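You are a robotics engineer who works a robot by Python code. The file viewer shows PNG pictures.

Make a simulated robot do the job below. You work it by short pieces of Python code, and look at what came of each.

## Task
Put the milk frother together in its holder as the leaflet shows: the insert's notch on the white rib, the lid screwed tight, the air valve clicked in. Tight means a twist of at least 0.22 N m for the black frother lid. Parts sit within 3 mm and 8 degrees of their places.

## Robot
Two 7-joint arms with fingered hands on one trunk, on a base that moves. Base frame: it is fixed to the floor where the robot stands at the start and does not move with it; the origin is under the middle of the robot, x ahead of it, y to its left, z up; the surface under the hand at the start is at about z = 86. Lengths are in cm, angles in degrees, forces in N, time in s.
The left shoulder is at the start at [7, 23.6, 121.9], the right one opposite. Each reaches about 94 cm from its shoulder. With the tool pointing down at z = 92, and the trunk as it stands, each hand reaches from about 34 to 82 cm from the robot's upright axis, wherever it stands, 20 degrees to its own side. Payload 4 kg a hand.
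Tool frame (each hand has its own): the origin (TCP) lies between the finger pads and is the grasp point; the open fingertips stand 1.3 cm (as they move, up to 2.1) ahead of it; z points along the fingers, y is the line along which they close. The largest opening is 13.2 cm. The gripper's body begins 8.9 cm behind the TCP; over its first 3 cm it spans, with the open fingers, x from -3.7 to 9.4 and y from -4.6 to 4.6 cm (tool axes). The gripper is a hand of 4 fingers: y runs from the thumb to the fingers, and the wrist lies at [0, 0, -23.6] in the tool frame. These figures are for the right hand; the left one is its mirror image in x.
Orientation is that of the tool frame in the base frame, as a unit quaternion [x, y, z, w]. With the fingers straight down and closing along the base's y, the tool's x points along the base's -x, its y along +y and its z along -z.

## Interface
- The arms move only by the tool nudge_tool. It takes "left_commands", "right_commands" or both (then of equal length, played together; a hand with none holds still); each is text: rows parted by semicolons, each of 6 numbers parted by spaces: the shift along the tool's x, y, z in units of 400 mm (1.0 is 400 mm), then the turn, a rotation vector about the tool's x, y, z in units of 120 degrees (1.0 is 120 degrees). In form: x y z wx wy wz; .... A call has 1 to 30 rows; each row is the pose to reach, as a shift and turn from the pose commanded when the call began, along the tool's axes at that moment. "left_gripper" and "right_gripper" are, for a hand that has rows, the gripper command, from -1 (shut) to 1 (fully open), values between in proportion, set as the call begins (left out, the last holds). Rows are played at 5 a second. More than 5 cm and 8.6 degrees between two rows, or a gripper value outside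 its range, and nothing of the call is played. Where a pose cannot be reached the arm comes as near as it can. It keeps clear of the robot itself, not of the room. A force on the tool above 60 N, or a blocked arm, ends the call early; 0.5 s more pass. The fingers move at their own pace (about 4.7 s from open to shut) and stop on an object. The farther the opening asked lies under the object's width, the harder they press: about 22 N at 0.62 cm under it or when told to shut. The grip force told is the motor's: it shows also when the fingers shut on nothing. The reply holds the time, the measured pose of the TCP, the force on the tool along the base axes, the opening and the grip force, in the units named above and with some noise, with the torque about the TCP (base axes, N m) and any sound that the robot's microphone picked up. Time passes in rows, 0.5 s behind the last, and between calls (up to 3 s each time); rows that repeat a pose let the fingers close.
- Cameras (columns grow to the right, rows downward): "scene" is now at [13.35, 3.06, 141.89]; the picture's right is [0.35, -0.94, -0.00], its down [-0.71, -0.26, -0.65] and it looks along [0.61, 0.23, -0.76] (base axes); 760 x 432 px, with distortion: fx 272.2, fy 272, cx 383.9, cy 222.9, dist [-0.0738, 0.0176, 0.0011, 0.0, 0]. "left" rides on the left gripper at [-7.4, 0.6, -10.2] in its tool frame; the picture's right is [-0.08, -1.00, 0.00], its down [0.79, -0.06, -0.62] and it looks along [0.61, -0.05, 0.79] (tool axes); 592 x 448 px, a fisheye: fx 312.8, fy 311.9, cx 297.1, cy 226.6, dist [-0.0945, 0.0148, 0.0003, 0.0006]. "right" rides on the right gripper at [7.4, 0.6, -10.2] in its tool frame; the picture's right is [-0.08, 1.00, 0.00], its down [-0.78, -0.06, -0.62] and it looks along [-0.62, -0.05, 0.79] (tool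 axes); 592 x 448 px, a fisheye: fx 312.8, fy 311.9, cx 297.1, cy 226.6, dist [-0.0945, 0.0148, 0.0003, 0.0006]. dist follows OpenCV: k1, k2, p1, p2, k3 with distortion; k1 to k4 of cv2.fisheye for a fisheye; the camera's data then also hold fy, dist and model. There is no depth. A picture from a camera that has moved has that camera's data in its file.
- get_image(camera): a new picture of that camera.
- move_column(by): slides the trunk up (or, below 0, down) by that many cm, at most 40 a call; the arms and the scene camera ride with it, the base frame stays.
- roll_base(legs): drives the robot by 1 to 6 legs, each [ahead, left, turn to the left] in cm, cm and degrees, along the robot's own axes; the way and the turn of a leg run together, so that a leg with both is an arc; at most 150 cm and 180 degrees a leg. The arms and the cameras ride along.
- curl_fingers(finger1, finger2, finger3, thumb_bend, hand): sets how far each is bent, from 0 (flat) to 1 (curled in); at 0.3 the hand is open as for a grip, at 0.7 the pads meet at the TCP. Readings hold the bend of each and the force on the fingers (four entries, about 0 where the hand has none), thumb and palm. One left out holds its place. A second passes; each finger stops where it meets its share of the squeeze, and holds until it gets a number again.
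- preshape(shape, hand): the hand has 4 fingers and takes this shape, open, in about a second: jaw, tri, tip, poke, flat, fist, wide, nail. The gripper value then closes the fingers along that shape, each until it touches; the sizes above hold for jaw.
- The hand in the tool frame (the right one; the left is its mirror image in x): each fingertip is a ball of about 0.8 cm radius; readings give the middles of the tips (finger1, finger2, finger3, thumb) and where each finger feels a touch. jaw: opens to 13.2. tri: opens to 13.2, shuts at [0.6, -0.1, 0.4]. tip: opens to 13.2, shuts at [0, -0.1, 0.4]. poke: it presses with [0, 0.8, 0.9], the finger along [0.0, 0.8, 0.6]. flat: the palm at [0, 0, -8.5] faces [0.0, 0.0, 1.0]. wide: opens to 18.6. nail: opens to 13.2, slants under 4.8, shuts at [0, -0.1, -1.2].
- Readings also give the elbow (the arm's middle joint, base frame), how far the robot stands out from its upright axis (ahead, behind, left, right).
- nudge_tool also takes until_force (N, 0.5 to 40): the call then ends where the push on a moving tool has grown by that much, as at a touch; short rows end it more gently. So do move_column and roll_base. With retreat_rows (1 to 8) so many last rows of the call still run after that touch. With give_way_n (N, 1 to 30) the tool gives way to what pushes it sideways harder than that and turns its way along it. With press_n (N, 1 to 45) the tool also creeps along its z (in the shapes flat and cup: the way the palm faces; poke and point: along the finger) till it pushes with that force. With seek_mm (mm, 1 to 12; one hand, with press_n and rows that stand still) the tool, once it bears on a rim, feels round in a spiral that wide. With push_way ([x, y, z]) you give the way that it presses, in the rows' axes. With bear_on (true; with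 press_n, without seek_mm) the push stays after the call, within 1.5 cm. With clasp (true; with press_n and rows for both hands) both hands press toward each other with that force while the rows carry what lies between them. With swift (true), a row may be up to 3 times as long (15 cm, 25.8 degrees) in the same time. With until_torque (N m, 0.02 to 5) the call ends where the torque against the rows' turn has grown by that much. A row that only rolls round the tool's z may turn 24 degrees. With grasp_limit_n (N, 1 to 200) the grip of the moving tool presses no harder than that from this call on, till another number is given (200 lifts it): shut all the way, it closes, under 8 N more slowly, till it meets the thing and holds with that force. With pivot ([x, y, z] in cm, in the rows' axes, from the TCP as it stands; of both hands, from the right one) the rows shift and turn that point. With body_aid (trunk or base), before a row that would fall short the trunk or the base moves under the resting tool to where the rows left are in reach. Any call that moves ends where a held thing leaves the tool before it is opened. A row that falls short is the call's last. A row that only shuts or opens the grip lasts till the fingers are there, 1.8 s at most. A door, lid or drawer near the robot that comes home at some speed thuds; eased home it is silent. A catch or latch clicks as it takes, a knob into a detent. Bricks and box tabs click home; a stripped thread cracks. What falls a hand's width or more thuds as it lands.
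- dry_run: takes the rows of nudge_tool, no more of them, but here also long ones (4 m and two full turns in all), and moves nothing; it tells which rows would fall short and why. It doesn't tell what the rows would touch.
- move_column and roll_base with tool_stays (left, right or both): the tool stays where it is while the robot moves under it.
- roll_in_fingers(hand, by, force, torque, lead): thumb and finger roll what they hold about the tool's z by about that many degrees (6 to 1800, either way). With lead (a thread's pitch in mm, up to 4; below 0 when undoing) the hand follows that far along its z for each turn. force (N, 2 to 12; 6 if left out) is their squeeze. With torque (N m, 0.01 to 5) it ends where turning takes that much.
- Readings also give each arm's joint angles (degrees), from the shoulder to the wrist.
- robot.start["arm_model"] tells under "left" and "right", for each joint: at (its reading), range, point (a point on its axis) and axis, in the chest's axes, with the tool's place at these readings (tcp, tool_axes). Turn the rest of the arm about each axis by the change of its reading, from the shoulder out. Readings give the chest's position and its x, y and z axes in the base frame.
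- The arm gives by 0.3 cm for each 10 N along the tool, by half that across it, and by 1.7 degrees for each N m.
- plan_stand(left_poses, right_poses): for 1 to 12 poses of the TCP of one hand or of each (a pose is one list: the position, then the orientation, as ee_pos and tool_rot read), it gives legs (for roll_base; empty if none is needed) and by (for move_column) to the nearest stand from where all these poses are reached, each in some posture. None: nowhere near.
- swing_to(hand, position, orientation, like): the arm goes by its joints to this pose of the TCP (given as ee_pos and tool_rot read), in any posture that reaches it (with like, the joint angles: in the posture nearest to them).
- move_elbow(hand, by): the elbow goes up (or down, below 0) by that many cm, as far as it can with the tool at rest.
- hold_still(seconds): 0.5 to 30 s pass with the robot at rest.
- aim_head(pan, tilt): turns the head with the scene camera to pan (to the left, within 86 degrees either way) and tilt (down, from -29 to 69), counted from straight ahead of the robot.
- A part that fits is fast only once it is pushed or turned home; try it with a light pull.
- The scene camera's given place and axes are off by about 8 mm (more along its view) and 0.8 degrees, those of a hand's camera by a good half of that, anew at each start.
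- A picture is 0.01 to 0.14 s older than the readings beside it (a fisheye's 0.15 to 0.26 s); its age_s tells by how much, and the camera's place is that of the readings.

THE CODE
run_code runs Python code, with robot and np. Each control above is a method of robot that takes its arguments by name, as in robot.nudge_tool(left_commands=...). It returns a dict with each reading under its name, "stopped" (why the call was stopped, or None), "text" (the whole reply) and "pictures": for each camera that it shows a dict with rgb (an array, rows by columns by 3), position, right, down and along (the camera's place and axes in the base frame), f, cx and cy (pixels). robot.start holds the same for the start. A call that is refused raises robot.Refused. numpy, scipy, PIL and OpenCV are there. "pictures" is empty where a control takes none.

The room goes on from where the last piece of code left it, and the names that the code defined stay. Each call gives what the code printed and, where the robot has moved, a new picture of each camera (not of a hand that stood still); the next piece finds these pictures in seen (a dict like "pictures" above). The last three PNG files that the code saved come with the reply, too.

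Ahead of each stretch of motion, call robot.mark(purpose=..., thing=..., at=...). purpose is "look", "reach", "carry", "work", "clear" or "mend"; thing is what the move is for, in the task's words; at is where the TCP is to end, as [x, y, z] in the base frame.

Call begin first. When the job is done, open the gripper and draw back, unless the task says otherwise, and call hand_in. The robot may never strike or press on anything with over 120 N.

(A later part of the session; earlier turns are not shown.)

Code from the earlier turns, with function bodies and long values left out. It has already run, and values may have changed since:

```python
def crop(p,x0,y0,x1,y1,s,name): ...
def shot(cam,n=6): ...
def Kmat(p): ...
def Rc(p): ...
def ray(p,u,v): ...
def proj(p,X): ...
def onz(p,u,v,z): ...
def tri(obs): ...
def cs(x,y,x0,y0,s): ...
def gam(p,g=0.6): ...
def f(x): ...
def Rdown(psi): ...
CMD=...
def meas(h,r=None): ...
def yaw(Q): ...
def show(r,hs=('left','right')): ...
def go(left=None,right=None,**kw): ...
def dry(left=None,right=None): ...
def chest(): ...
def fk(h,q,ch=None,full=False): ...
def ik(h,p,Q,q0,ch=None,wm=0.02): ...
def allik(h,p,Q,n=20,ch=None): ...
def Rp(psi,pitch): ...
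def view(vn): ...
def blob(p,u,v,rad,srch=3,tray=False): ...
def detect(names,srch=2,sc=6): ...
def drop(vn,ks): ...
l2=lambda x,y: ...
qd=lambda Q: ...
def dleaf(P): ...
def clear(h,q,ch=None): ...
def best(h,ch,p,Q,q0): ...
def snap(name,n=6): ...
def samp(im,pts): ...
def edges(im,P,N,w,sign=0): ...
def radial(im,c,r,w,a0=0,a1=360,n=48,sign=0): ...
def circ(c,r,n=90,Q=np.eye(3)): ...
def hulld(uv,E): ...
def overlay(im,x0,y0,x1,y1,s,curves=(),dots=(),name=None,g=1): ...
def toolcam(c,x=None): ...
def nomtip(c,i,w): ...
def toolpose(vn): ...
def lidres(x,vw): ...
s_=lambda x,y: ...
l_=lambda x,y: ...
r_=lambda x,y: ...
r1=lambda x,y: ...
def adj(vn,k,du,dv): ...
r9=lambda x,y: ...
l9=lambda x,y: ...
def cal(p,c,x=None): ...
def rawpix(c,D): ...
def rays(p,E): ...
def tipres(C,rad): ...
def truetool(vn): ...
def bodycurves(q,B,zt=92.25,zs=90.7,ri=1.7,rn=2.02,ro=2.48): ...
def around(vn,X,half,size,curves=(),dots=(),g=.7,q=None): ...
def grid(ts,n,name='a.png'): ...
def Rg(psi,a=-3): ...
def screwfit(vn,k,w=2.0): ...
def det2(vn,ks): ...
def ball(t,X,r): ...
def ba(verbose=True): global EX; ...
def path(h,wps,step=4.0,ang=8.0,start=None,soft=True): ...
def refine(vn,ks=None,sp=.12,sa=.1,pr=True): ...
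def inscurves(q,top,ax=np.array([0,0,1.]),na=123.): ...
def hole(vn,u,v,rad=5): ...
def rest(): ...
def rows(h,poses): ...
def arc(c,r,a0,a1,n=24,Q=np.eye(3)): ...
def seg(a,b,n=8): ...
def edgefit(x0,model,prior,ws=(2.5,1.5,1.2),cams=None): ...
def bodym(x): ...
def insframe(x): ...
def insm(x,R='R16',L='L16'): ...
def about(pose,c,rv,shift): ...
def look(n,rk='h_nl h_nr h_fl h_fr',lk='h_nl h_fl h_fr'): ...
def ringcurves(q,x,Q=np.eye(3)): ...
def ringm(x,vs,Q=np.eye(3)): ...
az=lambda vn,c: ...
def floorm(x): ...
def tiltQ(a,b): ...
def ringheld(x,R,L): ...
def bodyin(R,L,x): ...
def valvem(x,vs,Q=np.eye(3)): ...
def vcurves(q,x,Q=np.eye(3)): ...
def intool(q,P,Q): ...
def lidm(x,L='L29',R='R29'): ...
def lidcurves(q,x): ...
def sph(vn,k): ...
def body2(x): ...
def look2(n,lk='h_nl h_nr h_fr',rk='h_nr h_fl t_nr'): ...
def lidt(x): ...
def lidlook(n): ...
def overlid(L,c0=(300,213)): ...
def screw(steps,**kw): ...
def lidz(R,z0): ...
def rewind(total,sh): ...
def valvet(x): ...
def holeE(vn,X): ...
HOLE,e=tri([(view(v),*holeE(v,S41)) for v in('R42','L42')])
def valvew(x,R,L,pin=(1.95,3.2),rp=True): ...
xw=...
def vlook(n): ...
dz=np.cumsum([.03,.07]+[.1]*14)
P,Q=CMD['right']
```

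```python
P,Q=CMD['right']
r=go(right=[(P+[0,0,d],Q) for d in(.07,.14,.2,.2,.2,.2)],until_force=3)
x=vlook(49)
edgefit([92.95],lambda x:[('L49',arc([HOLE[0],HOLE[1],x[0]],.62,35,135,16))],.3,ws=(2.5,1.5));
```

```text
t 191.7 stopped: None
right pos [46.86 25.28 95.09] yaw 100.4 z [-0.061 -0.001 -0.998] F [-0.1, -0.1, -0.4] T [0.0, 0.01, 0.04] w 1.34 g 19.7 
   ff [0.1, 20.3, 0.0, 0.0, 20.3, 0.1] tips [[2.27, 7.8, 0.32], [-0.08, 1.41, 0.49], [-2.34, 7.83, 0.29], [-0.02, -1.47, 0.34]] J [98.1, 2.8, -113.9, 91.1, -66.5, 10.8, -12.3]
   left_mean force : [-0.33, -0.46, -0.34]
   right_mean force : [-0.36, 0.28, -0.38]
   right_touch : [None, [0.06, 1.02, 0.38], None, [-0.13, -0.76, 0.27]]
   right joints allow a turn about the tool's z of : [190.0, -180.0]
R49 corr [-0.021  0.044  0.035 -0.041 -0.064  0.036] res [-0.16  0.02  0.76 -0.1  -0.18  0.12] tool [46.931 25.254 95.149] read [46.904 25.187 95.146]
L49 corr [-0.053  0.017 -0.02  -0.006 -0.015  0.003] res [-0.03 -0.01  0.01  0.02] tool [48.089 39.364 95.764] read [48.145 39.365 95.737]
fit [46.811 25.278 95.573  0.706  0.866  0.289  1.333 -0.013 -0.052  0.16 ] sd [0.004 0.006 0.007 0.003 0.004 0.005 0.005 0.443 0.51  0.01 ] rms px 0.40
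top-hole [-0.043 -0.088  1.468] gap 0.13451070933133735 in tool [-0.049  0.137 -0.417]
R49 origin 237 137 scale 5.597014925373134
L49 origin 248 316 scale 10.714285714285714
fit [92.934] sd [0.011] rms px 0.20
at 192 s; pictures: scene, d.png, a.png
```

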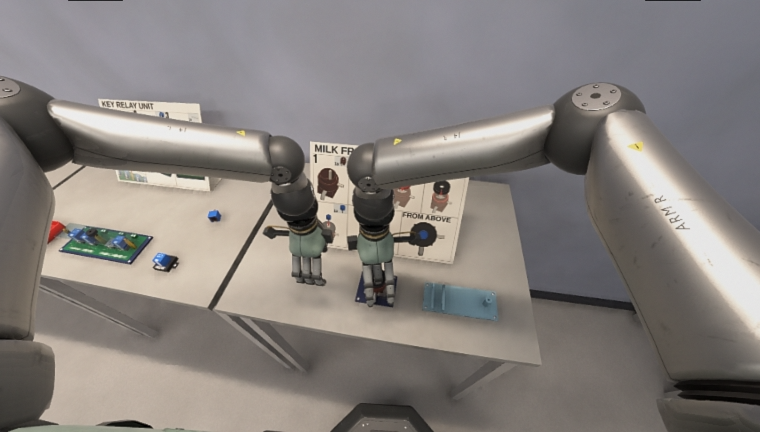

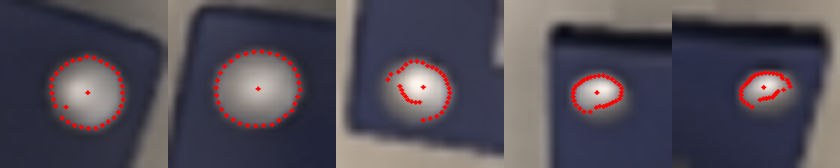

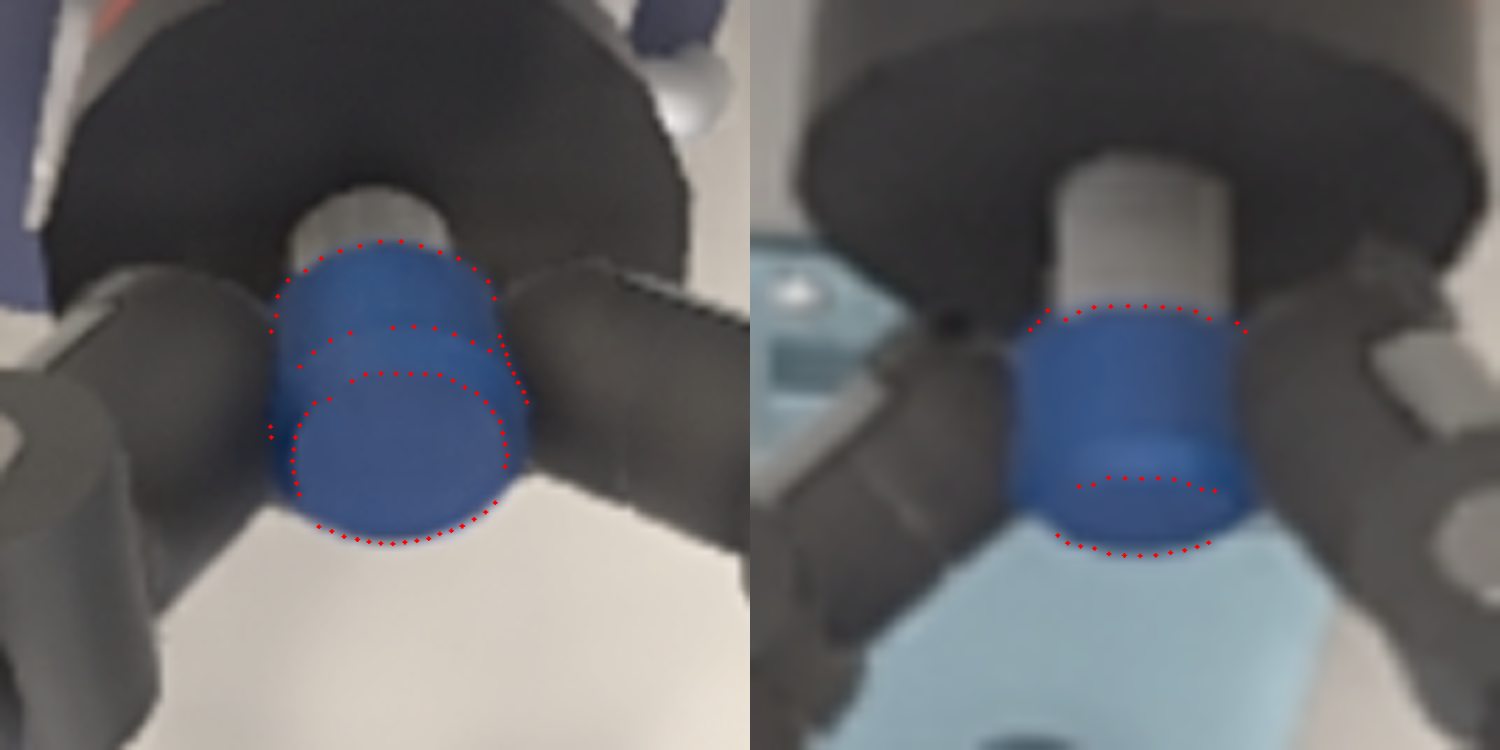

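```python
P,Q=CMD['right']
r=go(right=[(P+[.02,.03,-d],Q) for d in(.1,.25,.4,.55,.7,.85,.98,1.05,1.07)],until_force=17)
x=vlook(50)
```

```text
t 194.1 stopped: stopped in row 9 (right hand): the force on the tool changed by as much as was asked; the commanded pose now lies on the row's line, as far along as the tool got
right pos [46.94 25.38 94.8 ] yaw 100.6 z [-0.061 -0.001 -0.998] F [0.0, 0.4, 3.9] T [0.02, -0.01, 0.01] w 1.27 g 19.5 
   ff [0.0, 20.4, 0.0, 0.0, 19.4, 0.0] tips [[2.27, 7.8, 0.32], [-0.08, 1.41, 0.49], [-2.29, 7.78, 0.44], [-0.02, -1.47, 0.34]] J [97.8, 2.5, -113.9, 90.6, -66.5, 10.7, -12.6]
   right_touch : [None, [0.04, 0.95, 0.38], None, [-0.16, -0.79, 0.39]]
   right joints allow a turn about the tool's z of : [190.0, -180.0]
   stopped in row 9 (right hand) : the force on the tool changed by as much as was asked; the commanded pose now lies on the row's line, as far along as the tool got
R50 corr [ 0.009 -0.004  0.091 -0.035 -0.042  0.016] res [-0.27 -0.01  0.78 -0.12 -0.09  0.16] tool [47.039 25.387 94.906] read [47.05  25.328 94.976]
L50 corr [-0.04  -0.021 -0.005  0.006 -0.012 -0.002] res [-0.01  0.01 -0.   -0.01] tool [48.103 39.378 95.726] read [48.145 39.357 95.736]
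fit [46.937 25.403 95.39   0.706  0.869  0.289  1.333 -0.224  0.606  0.16 ] sd [0.004 0.005 0.006 0.003 0.004 0.005 0.005 0.431 0.458 0.01 ] rms px 0.32
top-hole [0.083 0.037 1.284] gap -0.048557778481296054 in tool [-0.039  0.126 -0.477]
R50 origin 240 137 scale 5.514705882352941
L50 origin 248 316 scale 10.714285714285714
at 194 s; pictures: scene, d.png, a.png
```

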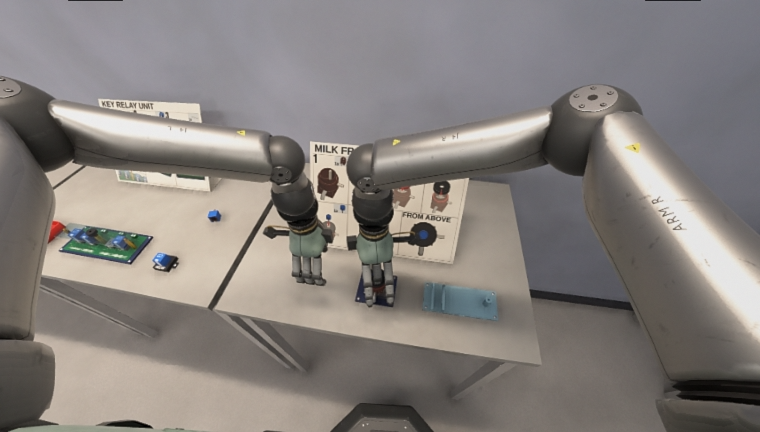

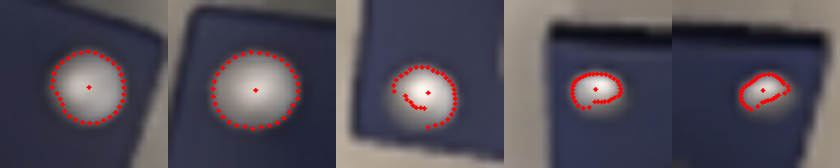

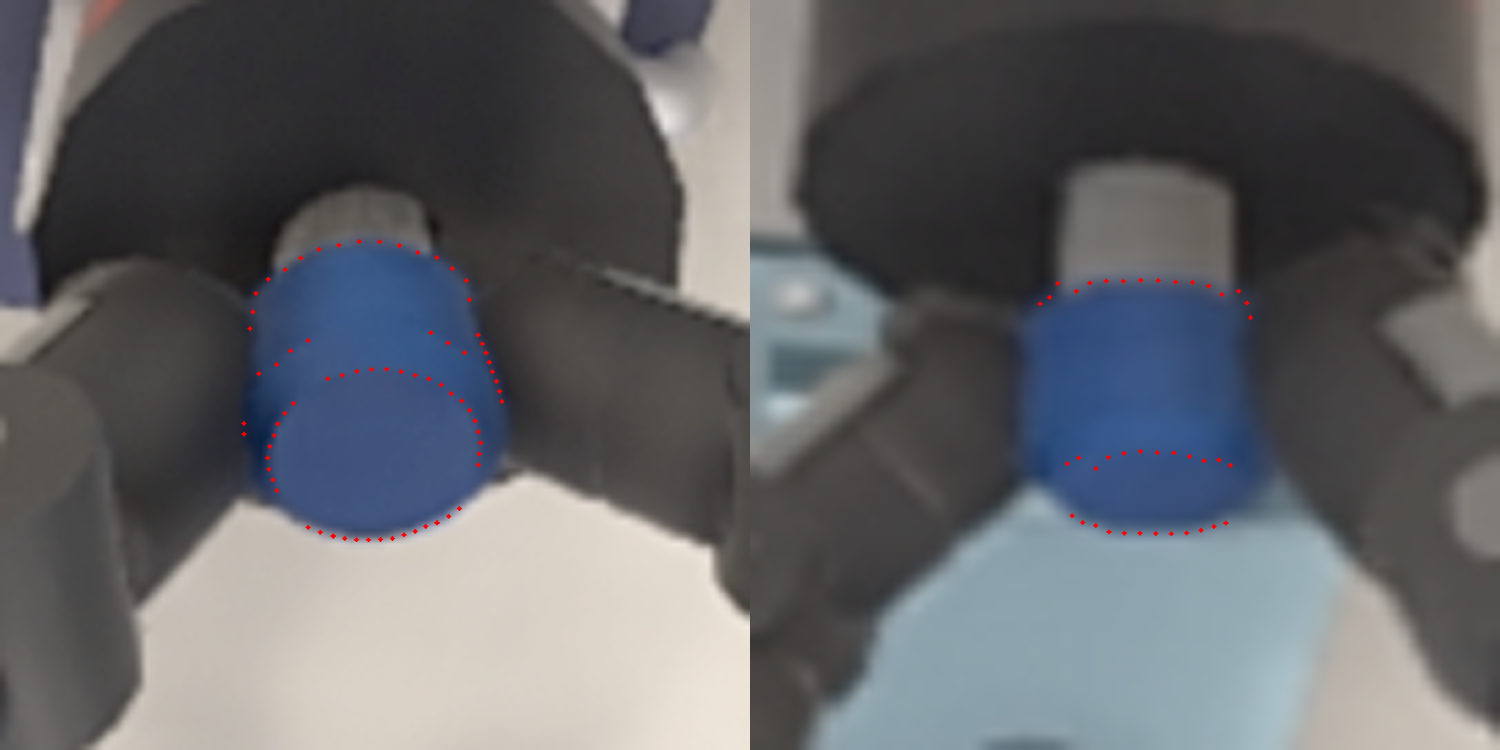

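```python
P,Q=CMD['right'];PL,QL=CMD['left']
robot.mark(purpose="clear",thing="air valve",at=[46,10,104])
pr=[(P+[0,0,.1],Q),(P+[0,0,.15],Q),(P+[0,0,.15],Q)]+path('right',[(P+[0,0,3.2],Q),([46.8,22,101],Q),([46,10,104],Q)],step=2.5)
pl=path('left',[([48,44,103],QL)],step=1)
r=go(right=pr,left=pl,right_gripper=0.2,grasp_limit_n=200)
R,L=look(51,'h_nr h_fr h_fl','h_nl h_fl h_fr');snap('S51')
xe,_=edgefit([46.88,25.36,95.39,*xw[3:7],0,0,.16],lambda x:valvew(x,R,L,rp=False)[:-2],np.array([.3,.3,.3,.005,.005,.005,.005,3,3,.01]))
cv_=lambda q:vcurves(q,xe)[::2]+[proj(q,circ([46.84,25.34,z],2.53)) for z in(92.89,91.07)]
grid([around(v,np.array([46.84,25.34,91.5]),6,750,cv_(view(v)),g=.7)[::-1,::-1] for v in(R,L)],2)
```

```text
t 198.2 stopped: None
left pos [ 48.09  43.97 102.73] yaw 84.6 z [-0.    -0.006 -1.   ] F [-0.5, -0.3, 0.4] T [-0.03, 0.02, -0.02] w 7.31 g 0.0 
   ff [0.1, 0.0, 0.1, 0.1, 0.0, 0.0] tips [[-2.31, 4.42, 0.49], [0.04, 4.57, 0.53], [2.3, 4.4, 0.51], [-0.04, -4.6, 0.4]] J [112.6, 41.9, -119.5, 114.3, -70.3, 9.5, -25.6]
right pos [ 45.98  10.   103.95] yaw 100.6 z [-0.061 -0.001 -0.998] F [-0.2, 0.3, 0.4] T [0.0, 0.0, -0.02] w 7.98 g 0.0 
   ff [0.1, 0.0, 0.1, 0.0, 0.1, 0.1] tips [[2.35, 10.24, -1.25], [-0.03, 4.61, 0.48], [-2.27, 9.77, -0.72], [0.04, -4.89, 0.43]] J [112.4, 27.5, -116.1, 112.8, -68.7, 15.7, -17.4]
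   left joints allow a turn about the tool's z of : [150.0, -200.0]
   right joints allow a turn about the tool's z of : [190.0, -160.0]
R51 corr [ 0.025 -0.021 -0.007  0.002  0.02  -0.009] res [-0.02  0.03 -0.06 -0.09  0.11  0.06] tool [ 46.084  10.076 103.869] read [ 46.111  10.101 103.875]
L51 corr [-0.003  0.004 -0.018 -0.013  0.005 -0.007] res [ 0.   -0.01 -0.05 -0.05  0.06  0.08] tool [ 48.136  43.864 102.68 ] read [ 48.138  43.859 102.662]
fit [46.897 25.382 95.299  0.82   0.865  0.29   1.284 -8.448  0.882  0.16 ] sd [0.012 0.01  0.009 0.01  0.005 0.005 0.016 0.639 0.872 0.01 ] rms px 0.38
R51 origin 207 202 scale 6.147540983606557
L51 origin 230 232 scale 6.578947368421052
at 198 s; pictures: scene, right, left, d.png, a.png
```

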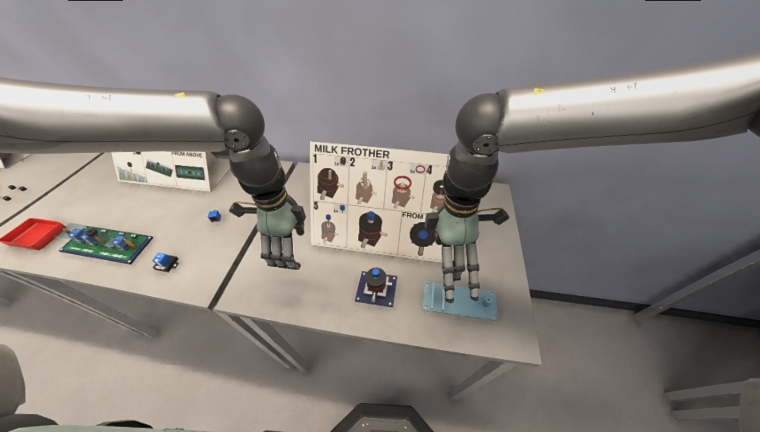

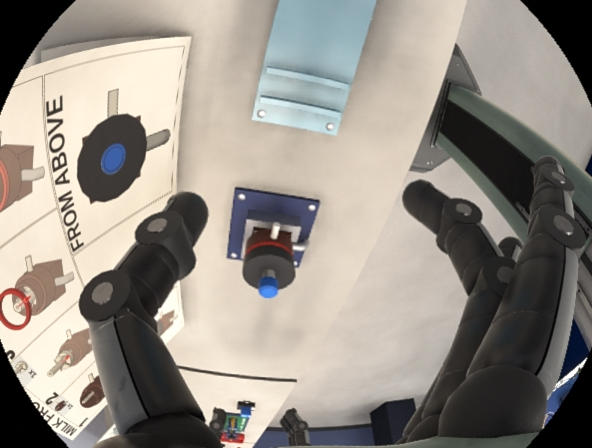

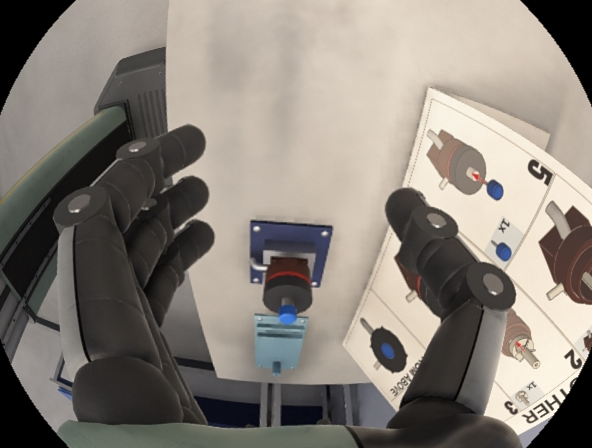

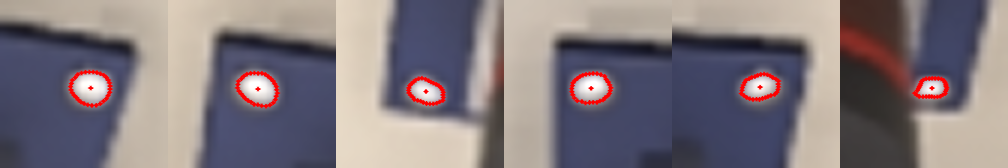

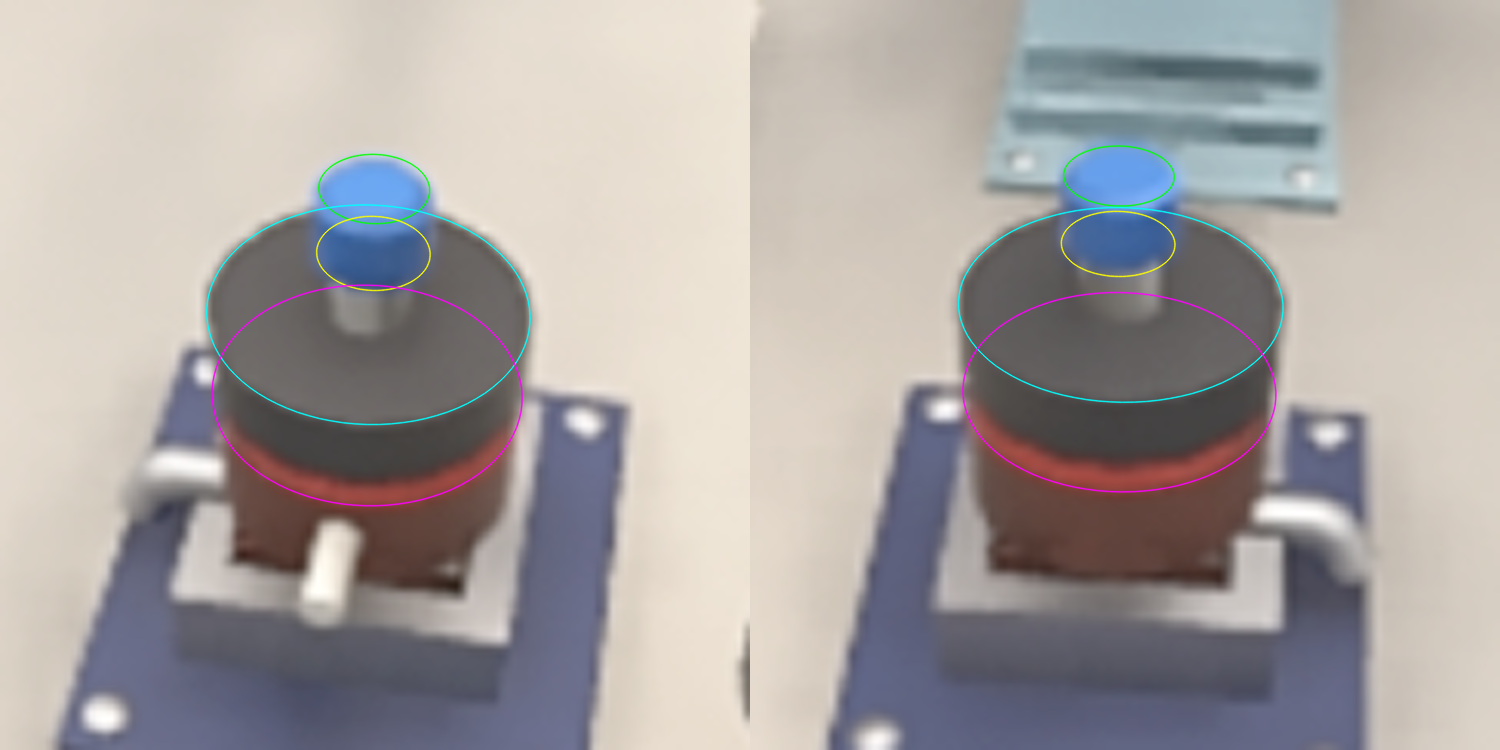

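```python
xu=np.array([46.89,25.36,95.39,*xw[3:7]]);detect(['S51'],srch=2);drop('S51','t_nl t_fl t_fr t_nr h_fl');refine('S51')
grid([around(v,np.array([46.86,25.35,94.3]),2.2,500,vcurves(view(v),xu),g=.7) for v in('R51','L51','S51')],3)
```

```text
Traceback (most recent call last):
  File "code91", line 2, in <module>
    xu=np.array([46.89,25.36,95.39,*xw[3:7]]);detect(['S51'],srch=2);drop('S51','t_nl t_fl t_fr t_nr h_fl');refine('S51')
                                                                                                            ~~~~~~^^^^^^^
  File "code41", line 21, in refine
    if pr: print(vn,'corr',s.x,'res',(s.fun[:-6]*.25).round(2),'tool',truetool(vn)[0],'read',toolpose(vn)[0])
                                                                      ~~~~~~~~^^^^
  File "code36", line 3, in truetool
    c=VIEWS[vn][0];q=view(vn);t=toolcam(c);Q=Rc(q)@Rc(t).T;return q['position']-Q@t['position'],Q
                                ~~~~~~~^^^
  File "code25", line 11, in toolcam
    p=dict(L0 if c=='left' else R0);p['position']=MNT[c][0];p['right'],p['down'],p['along']=MNT[c][1].T;return cal(p,c,x)
                                                  ~~~^^^
KeyError: 'scene'
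at 198 s; pictures: d.png
```

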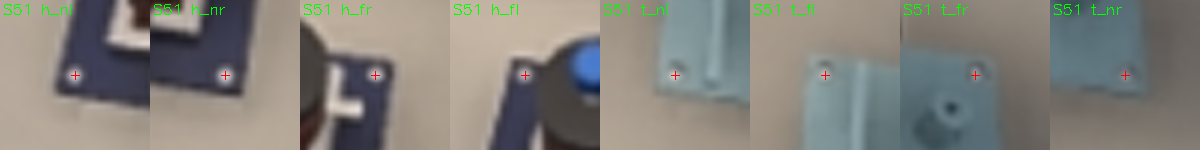

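```python
grid([around(v,np.array([46.86,25.35,94.3]),2.2,500,vcurves(view(v),xu),g=.7) for v in('R51','L51','S51')],3)
```

```text
R51 origin 244 260 scale 10.416666666666666
L51 origin 265 288 scale 11.363636363636363
S51 origin 366 264 scale 27.77777777777778
at 198 s; pictures: a.png
```

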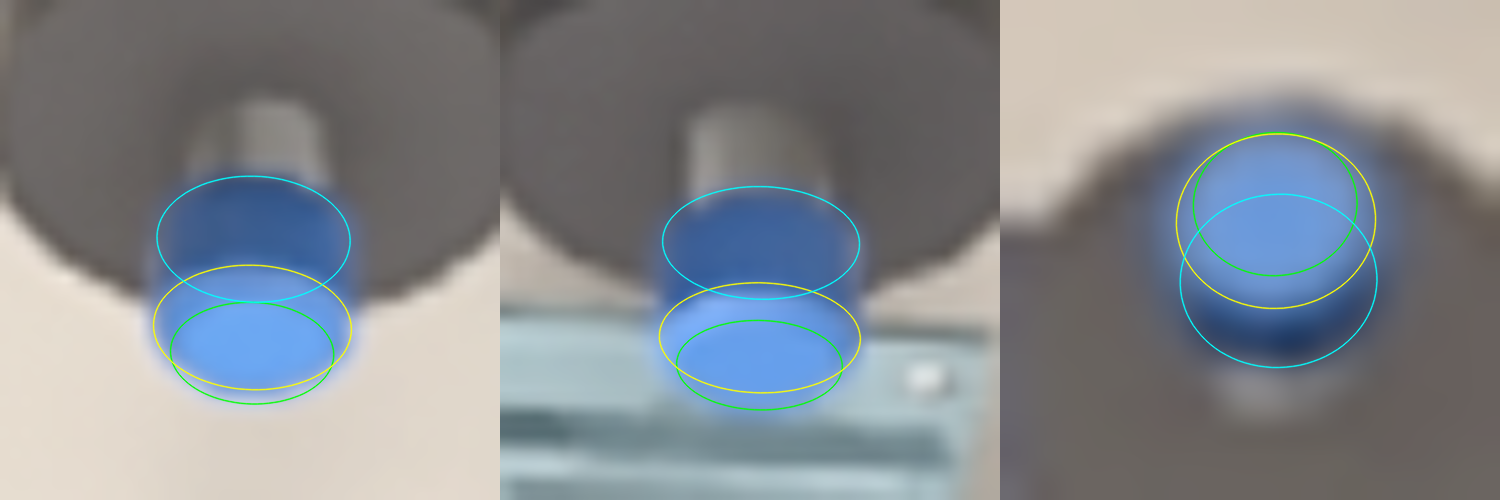

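Request:
hand_in()

```text
Handed in.
```

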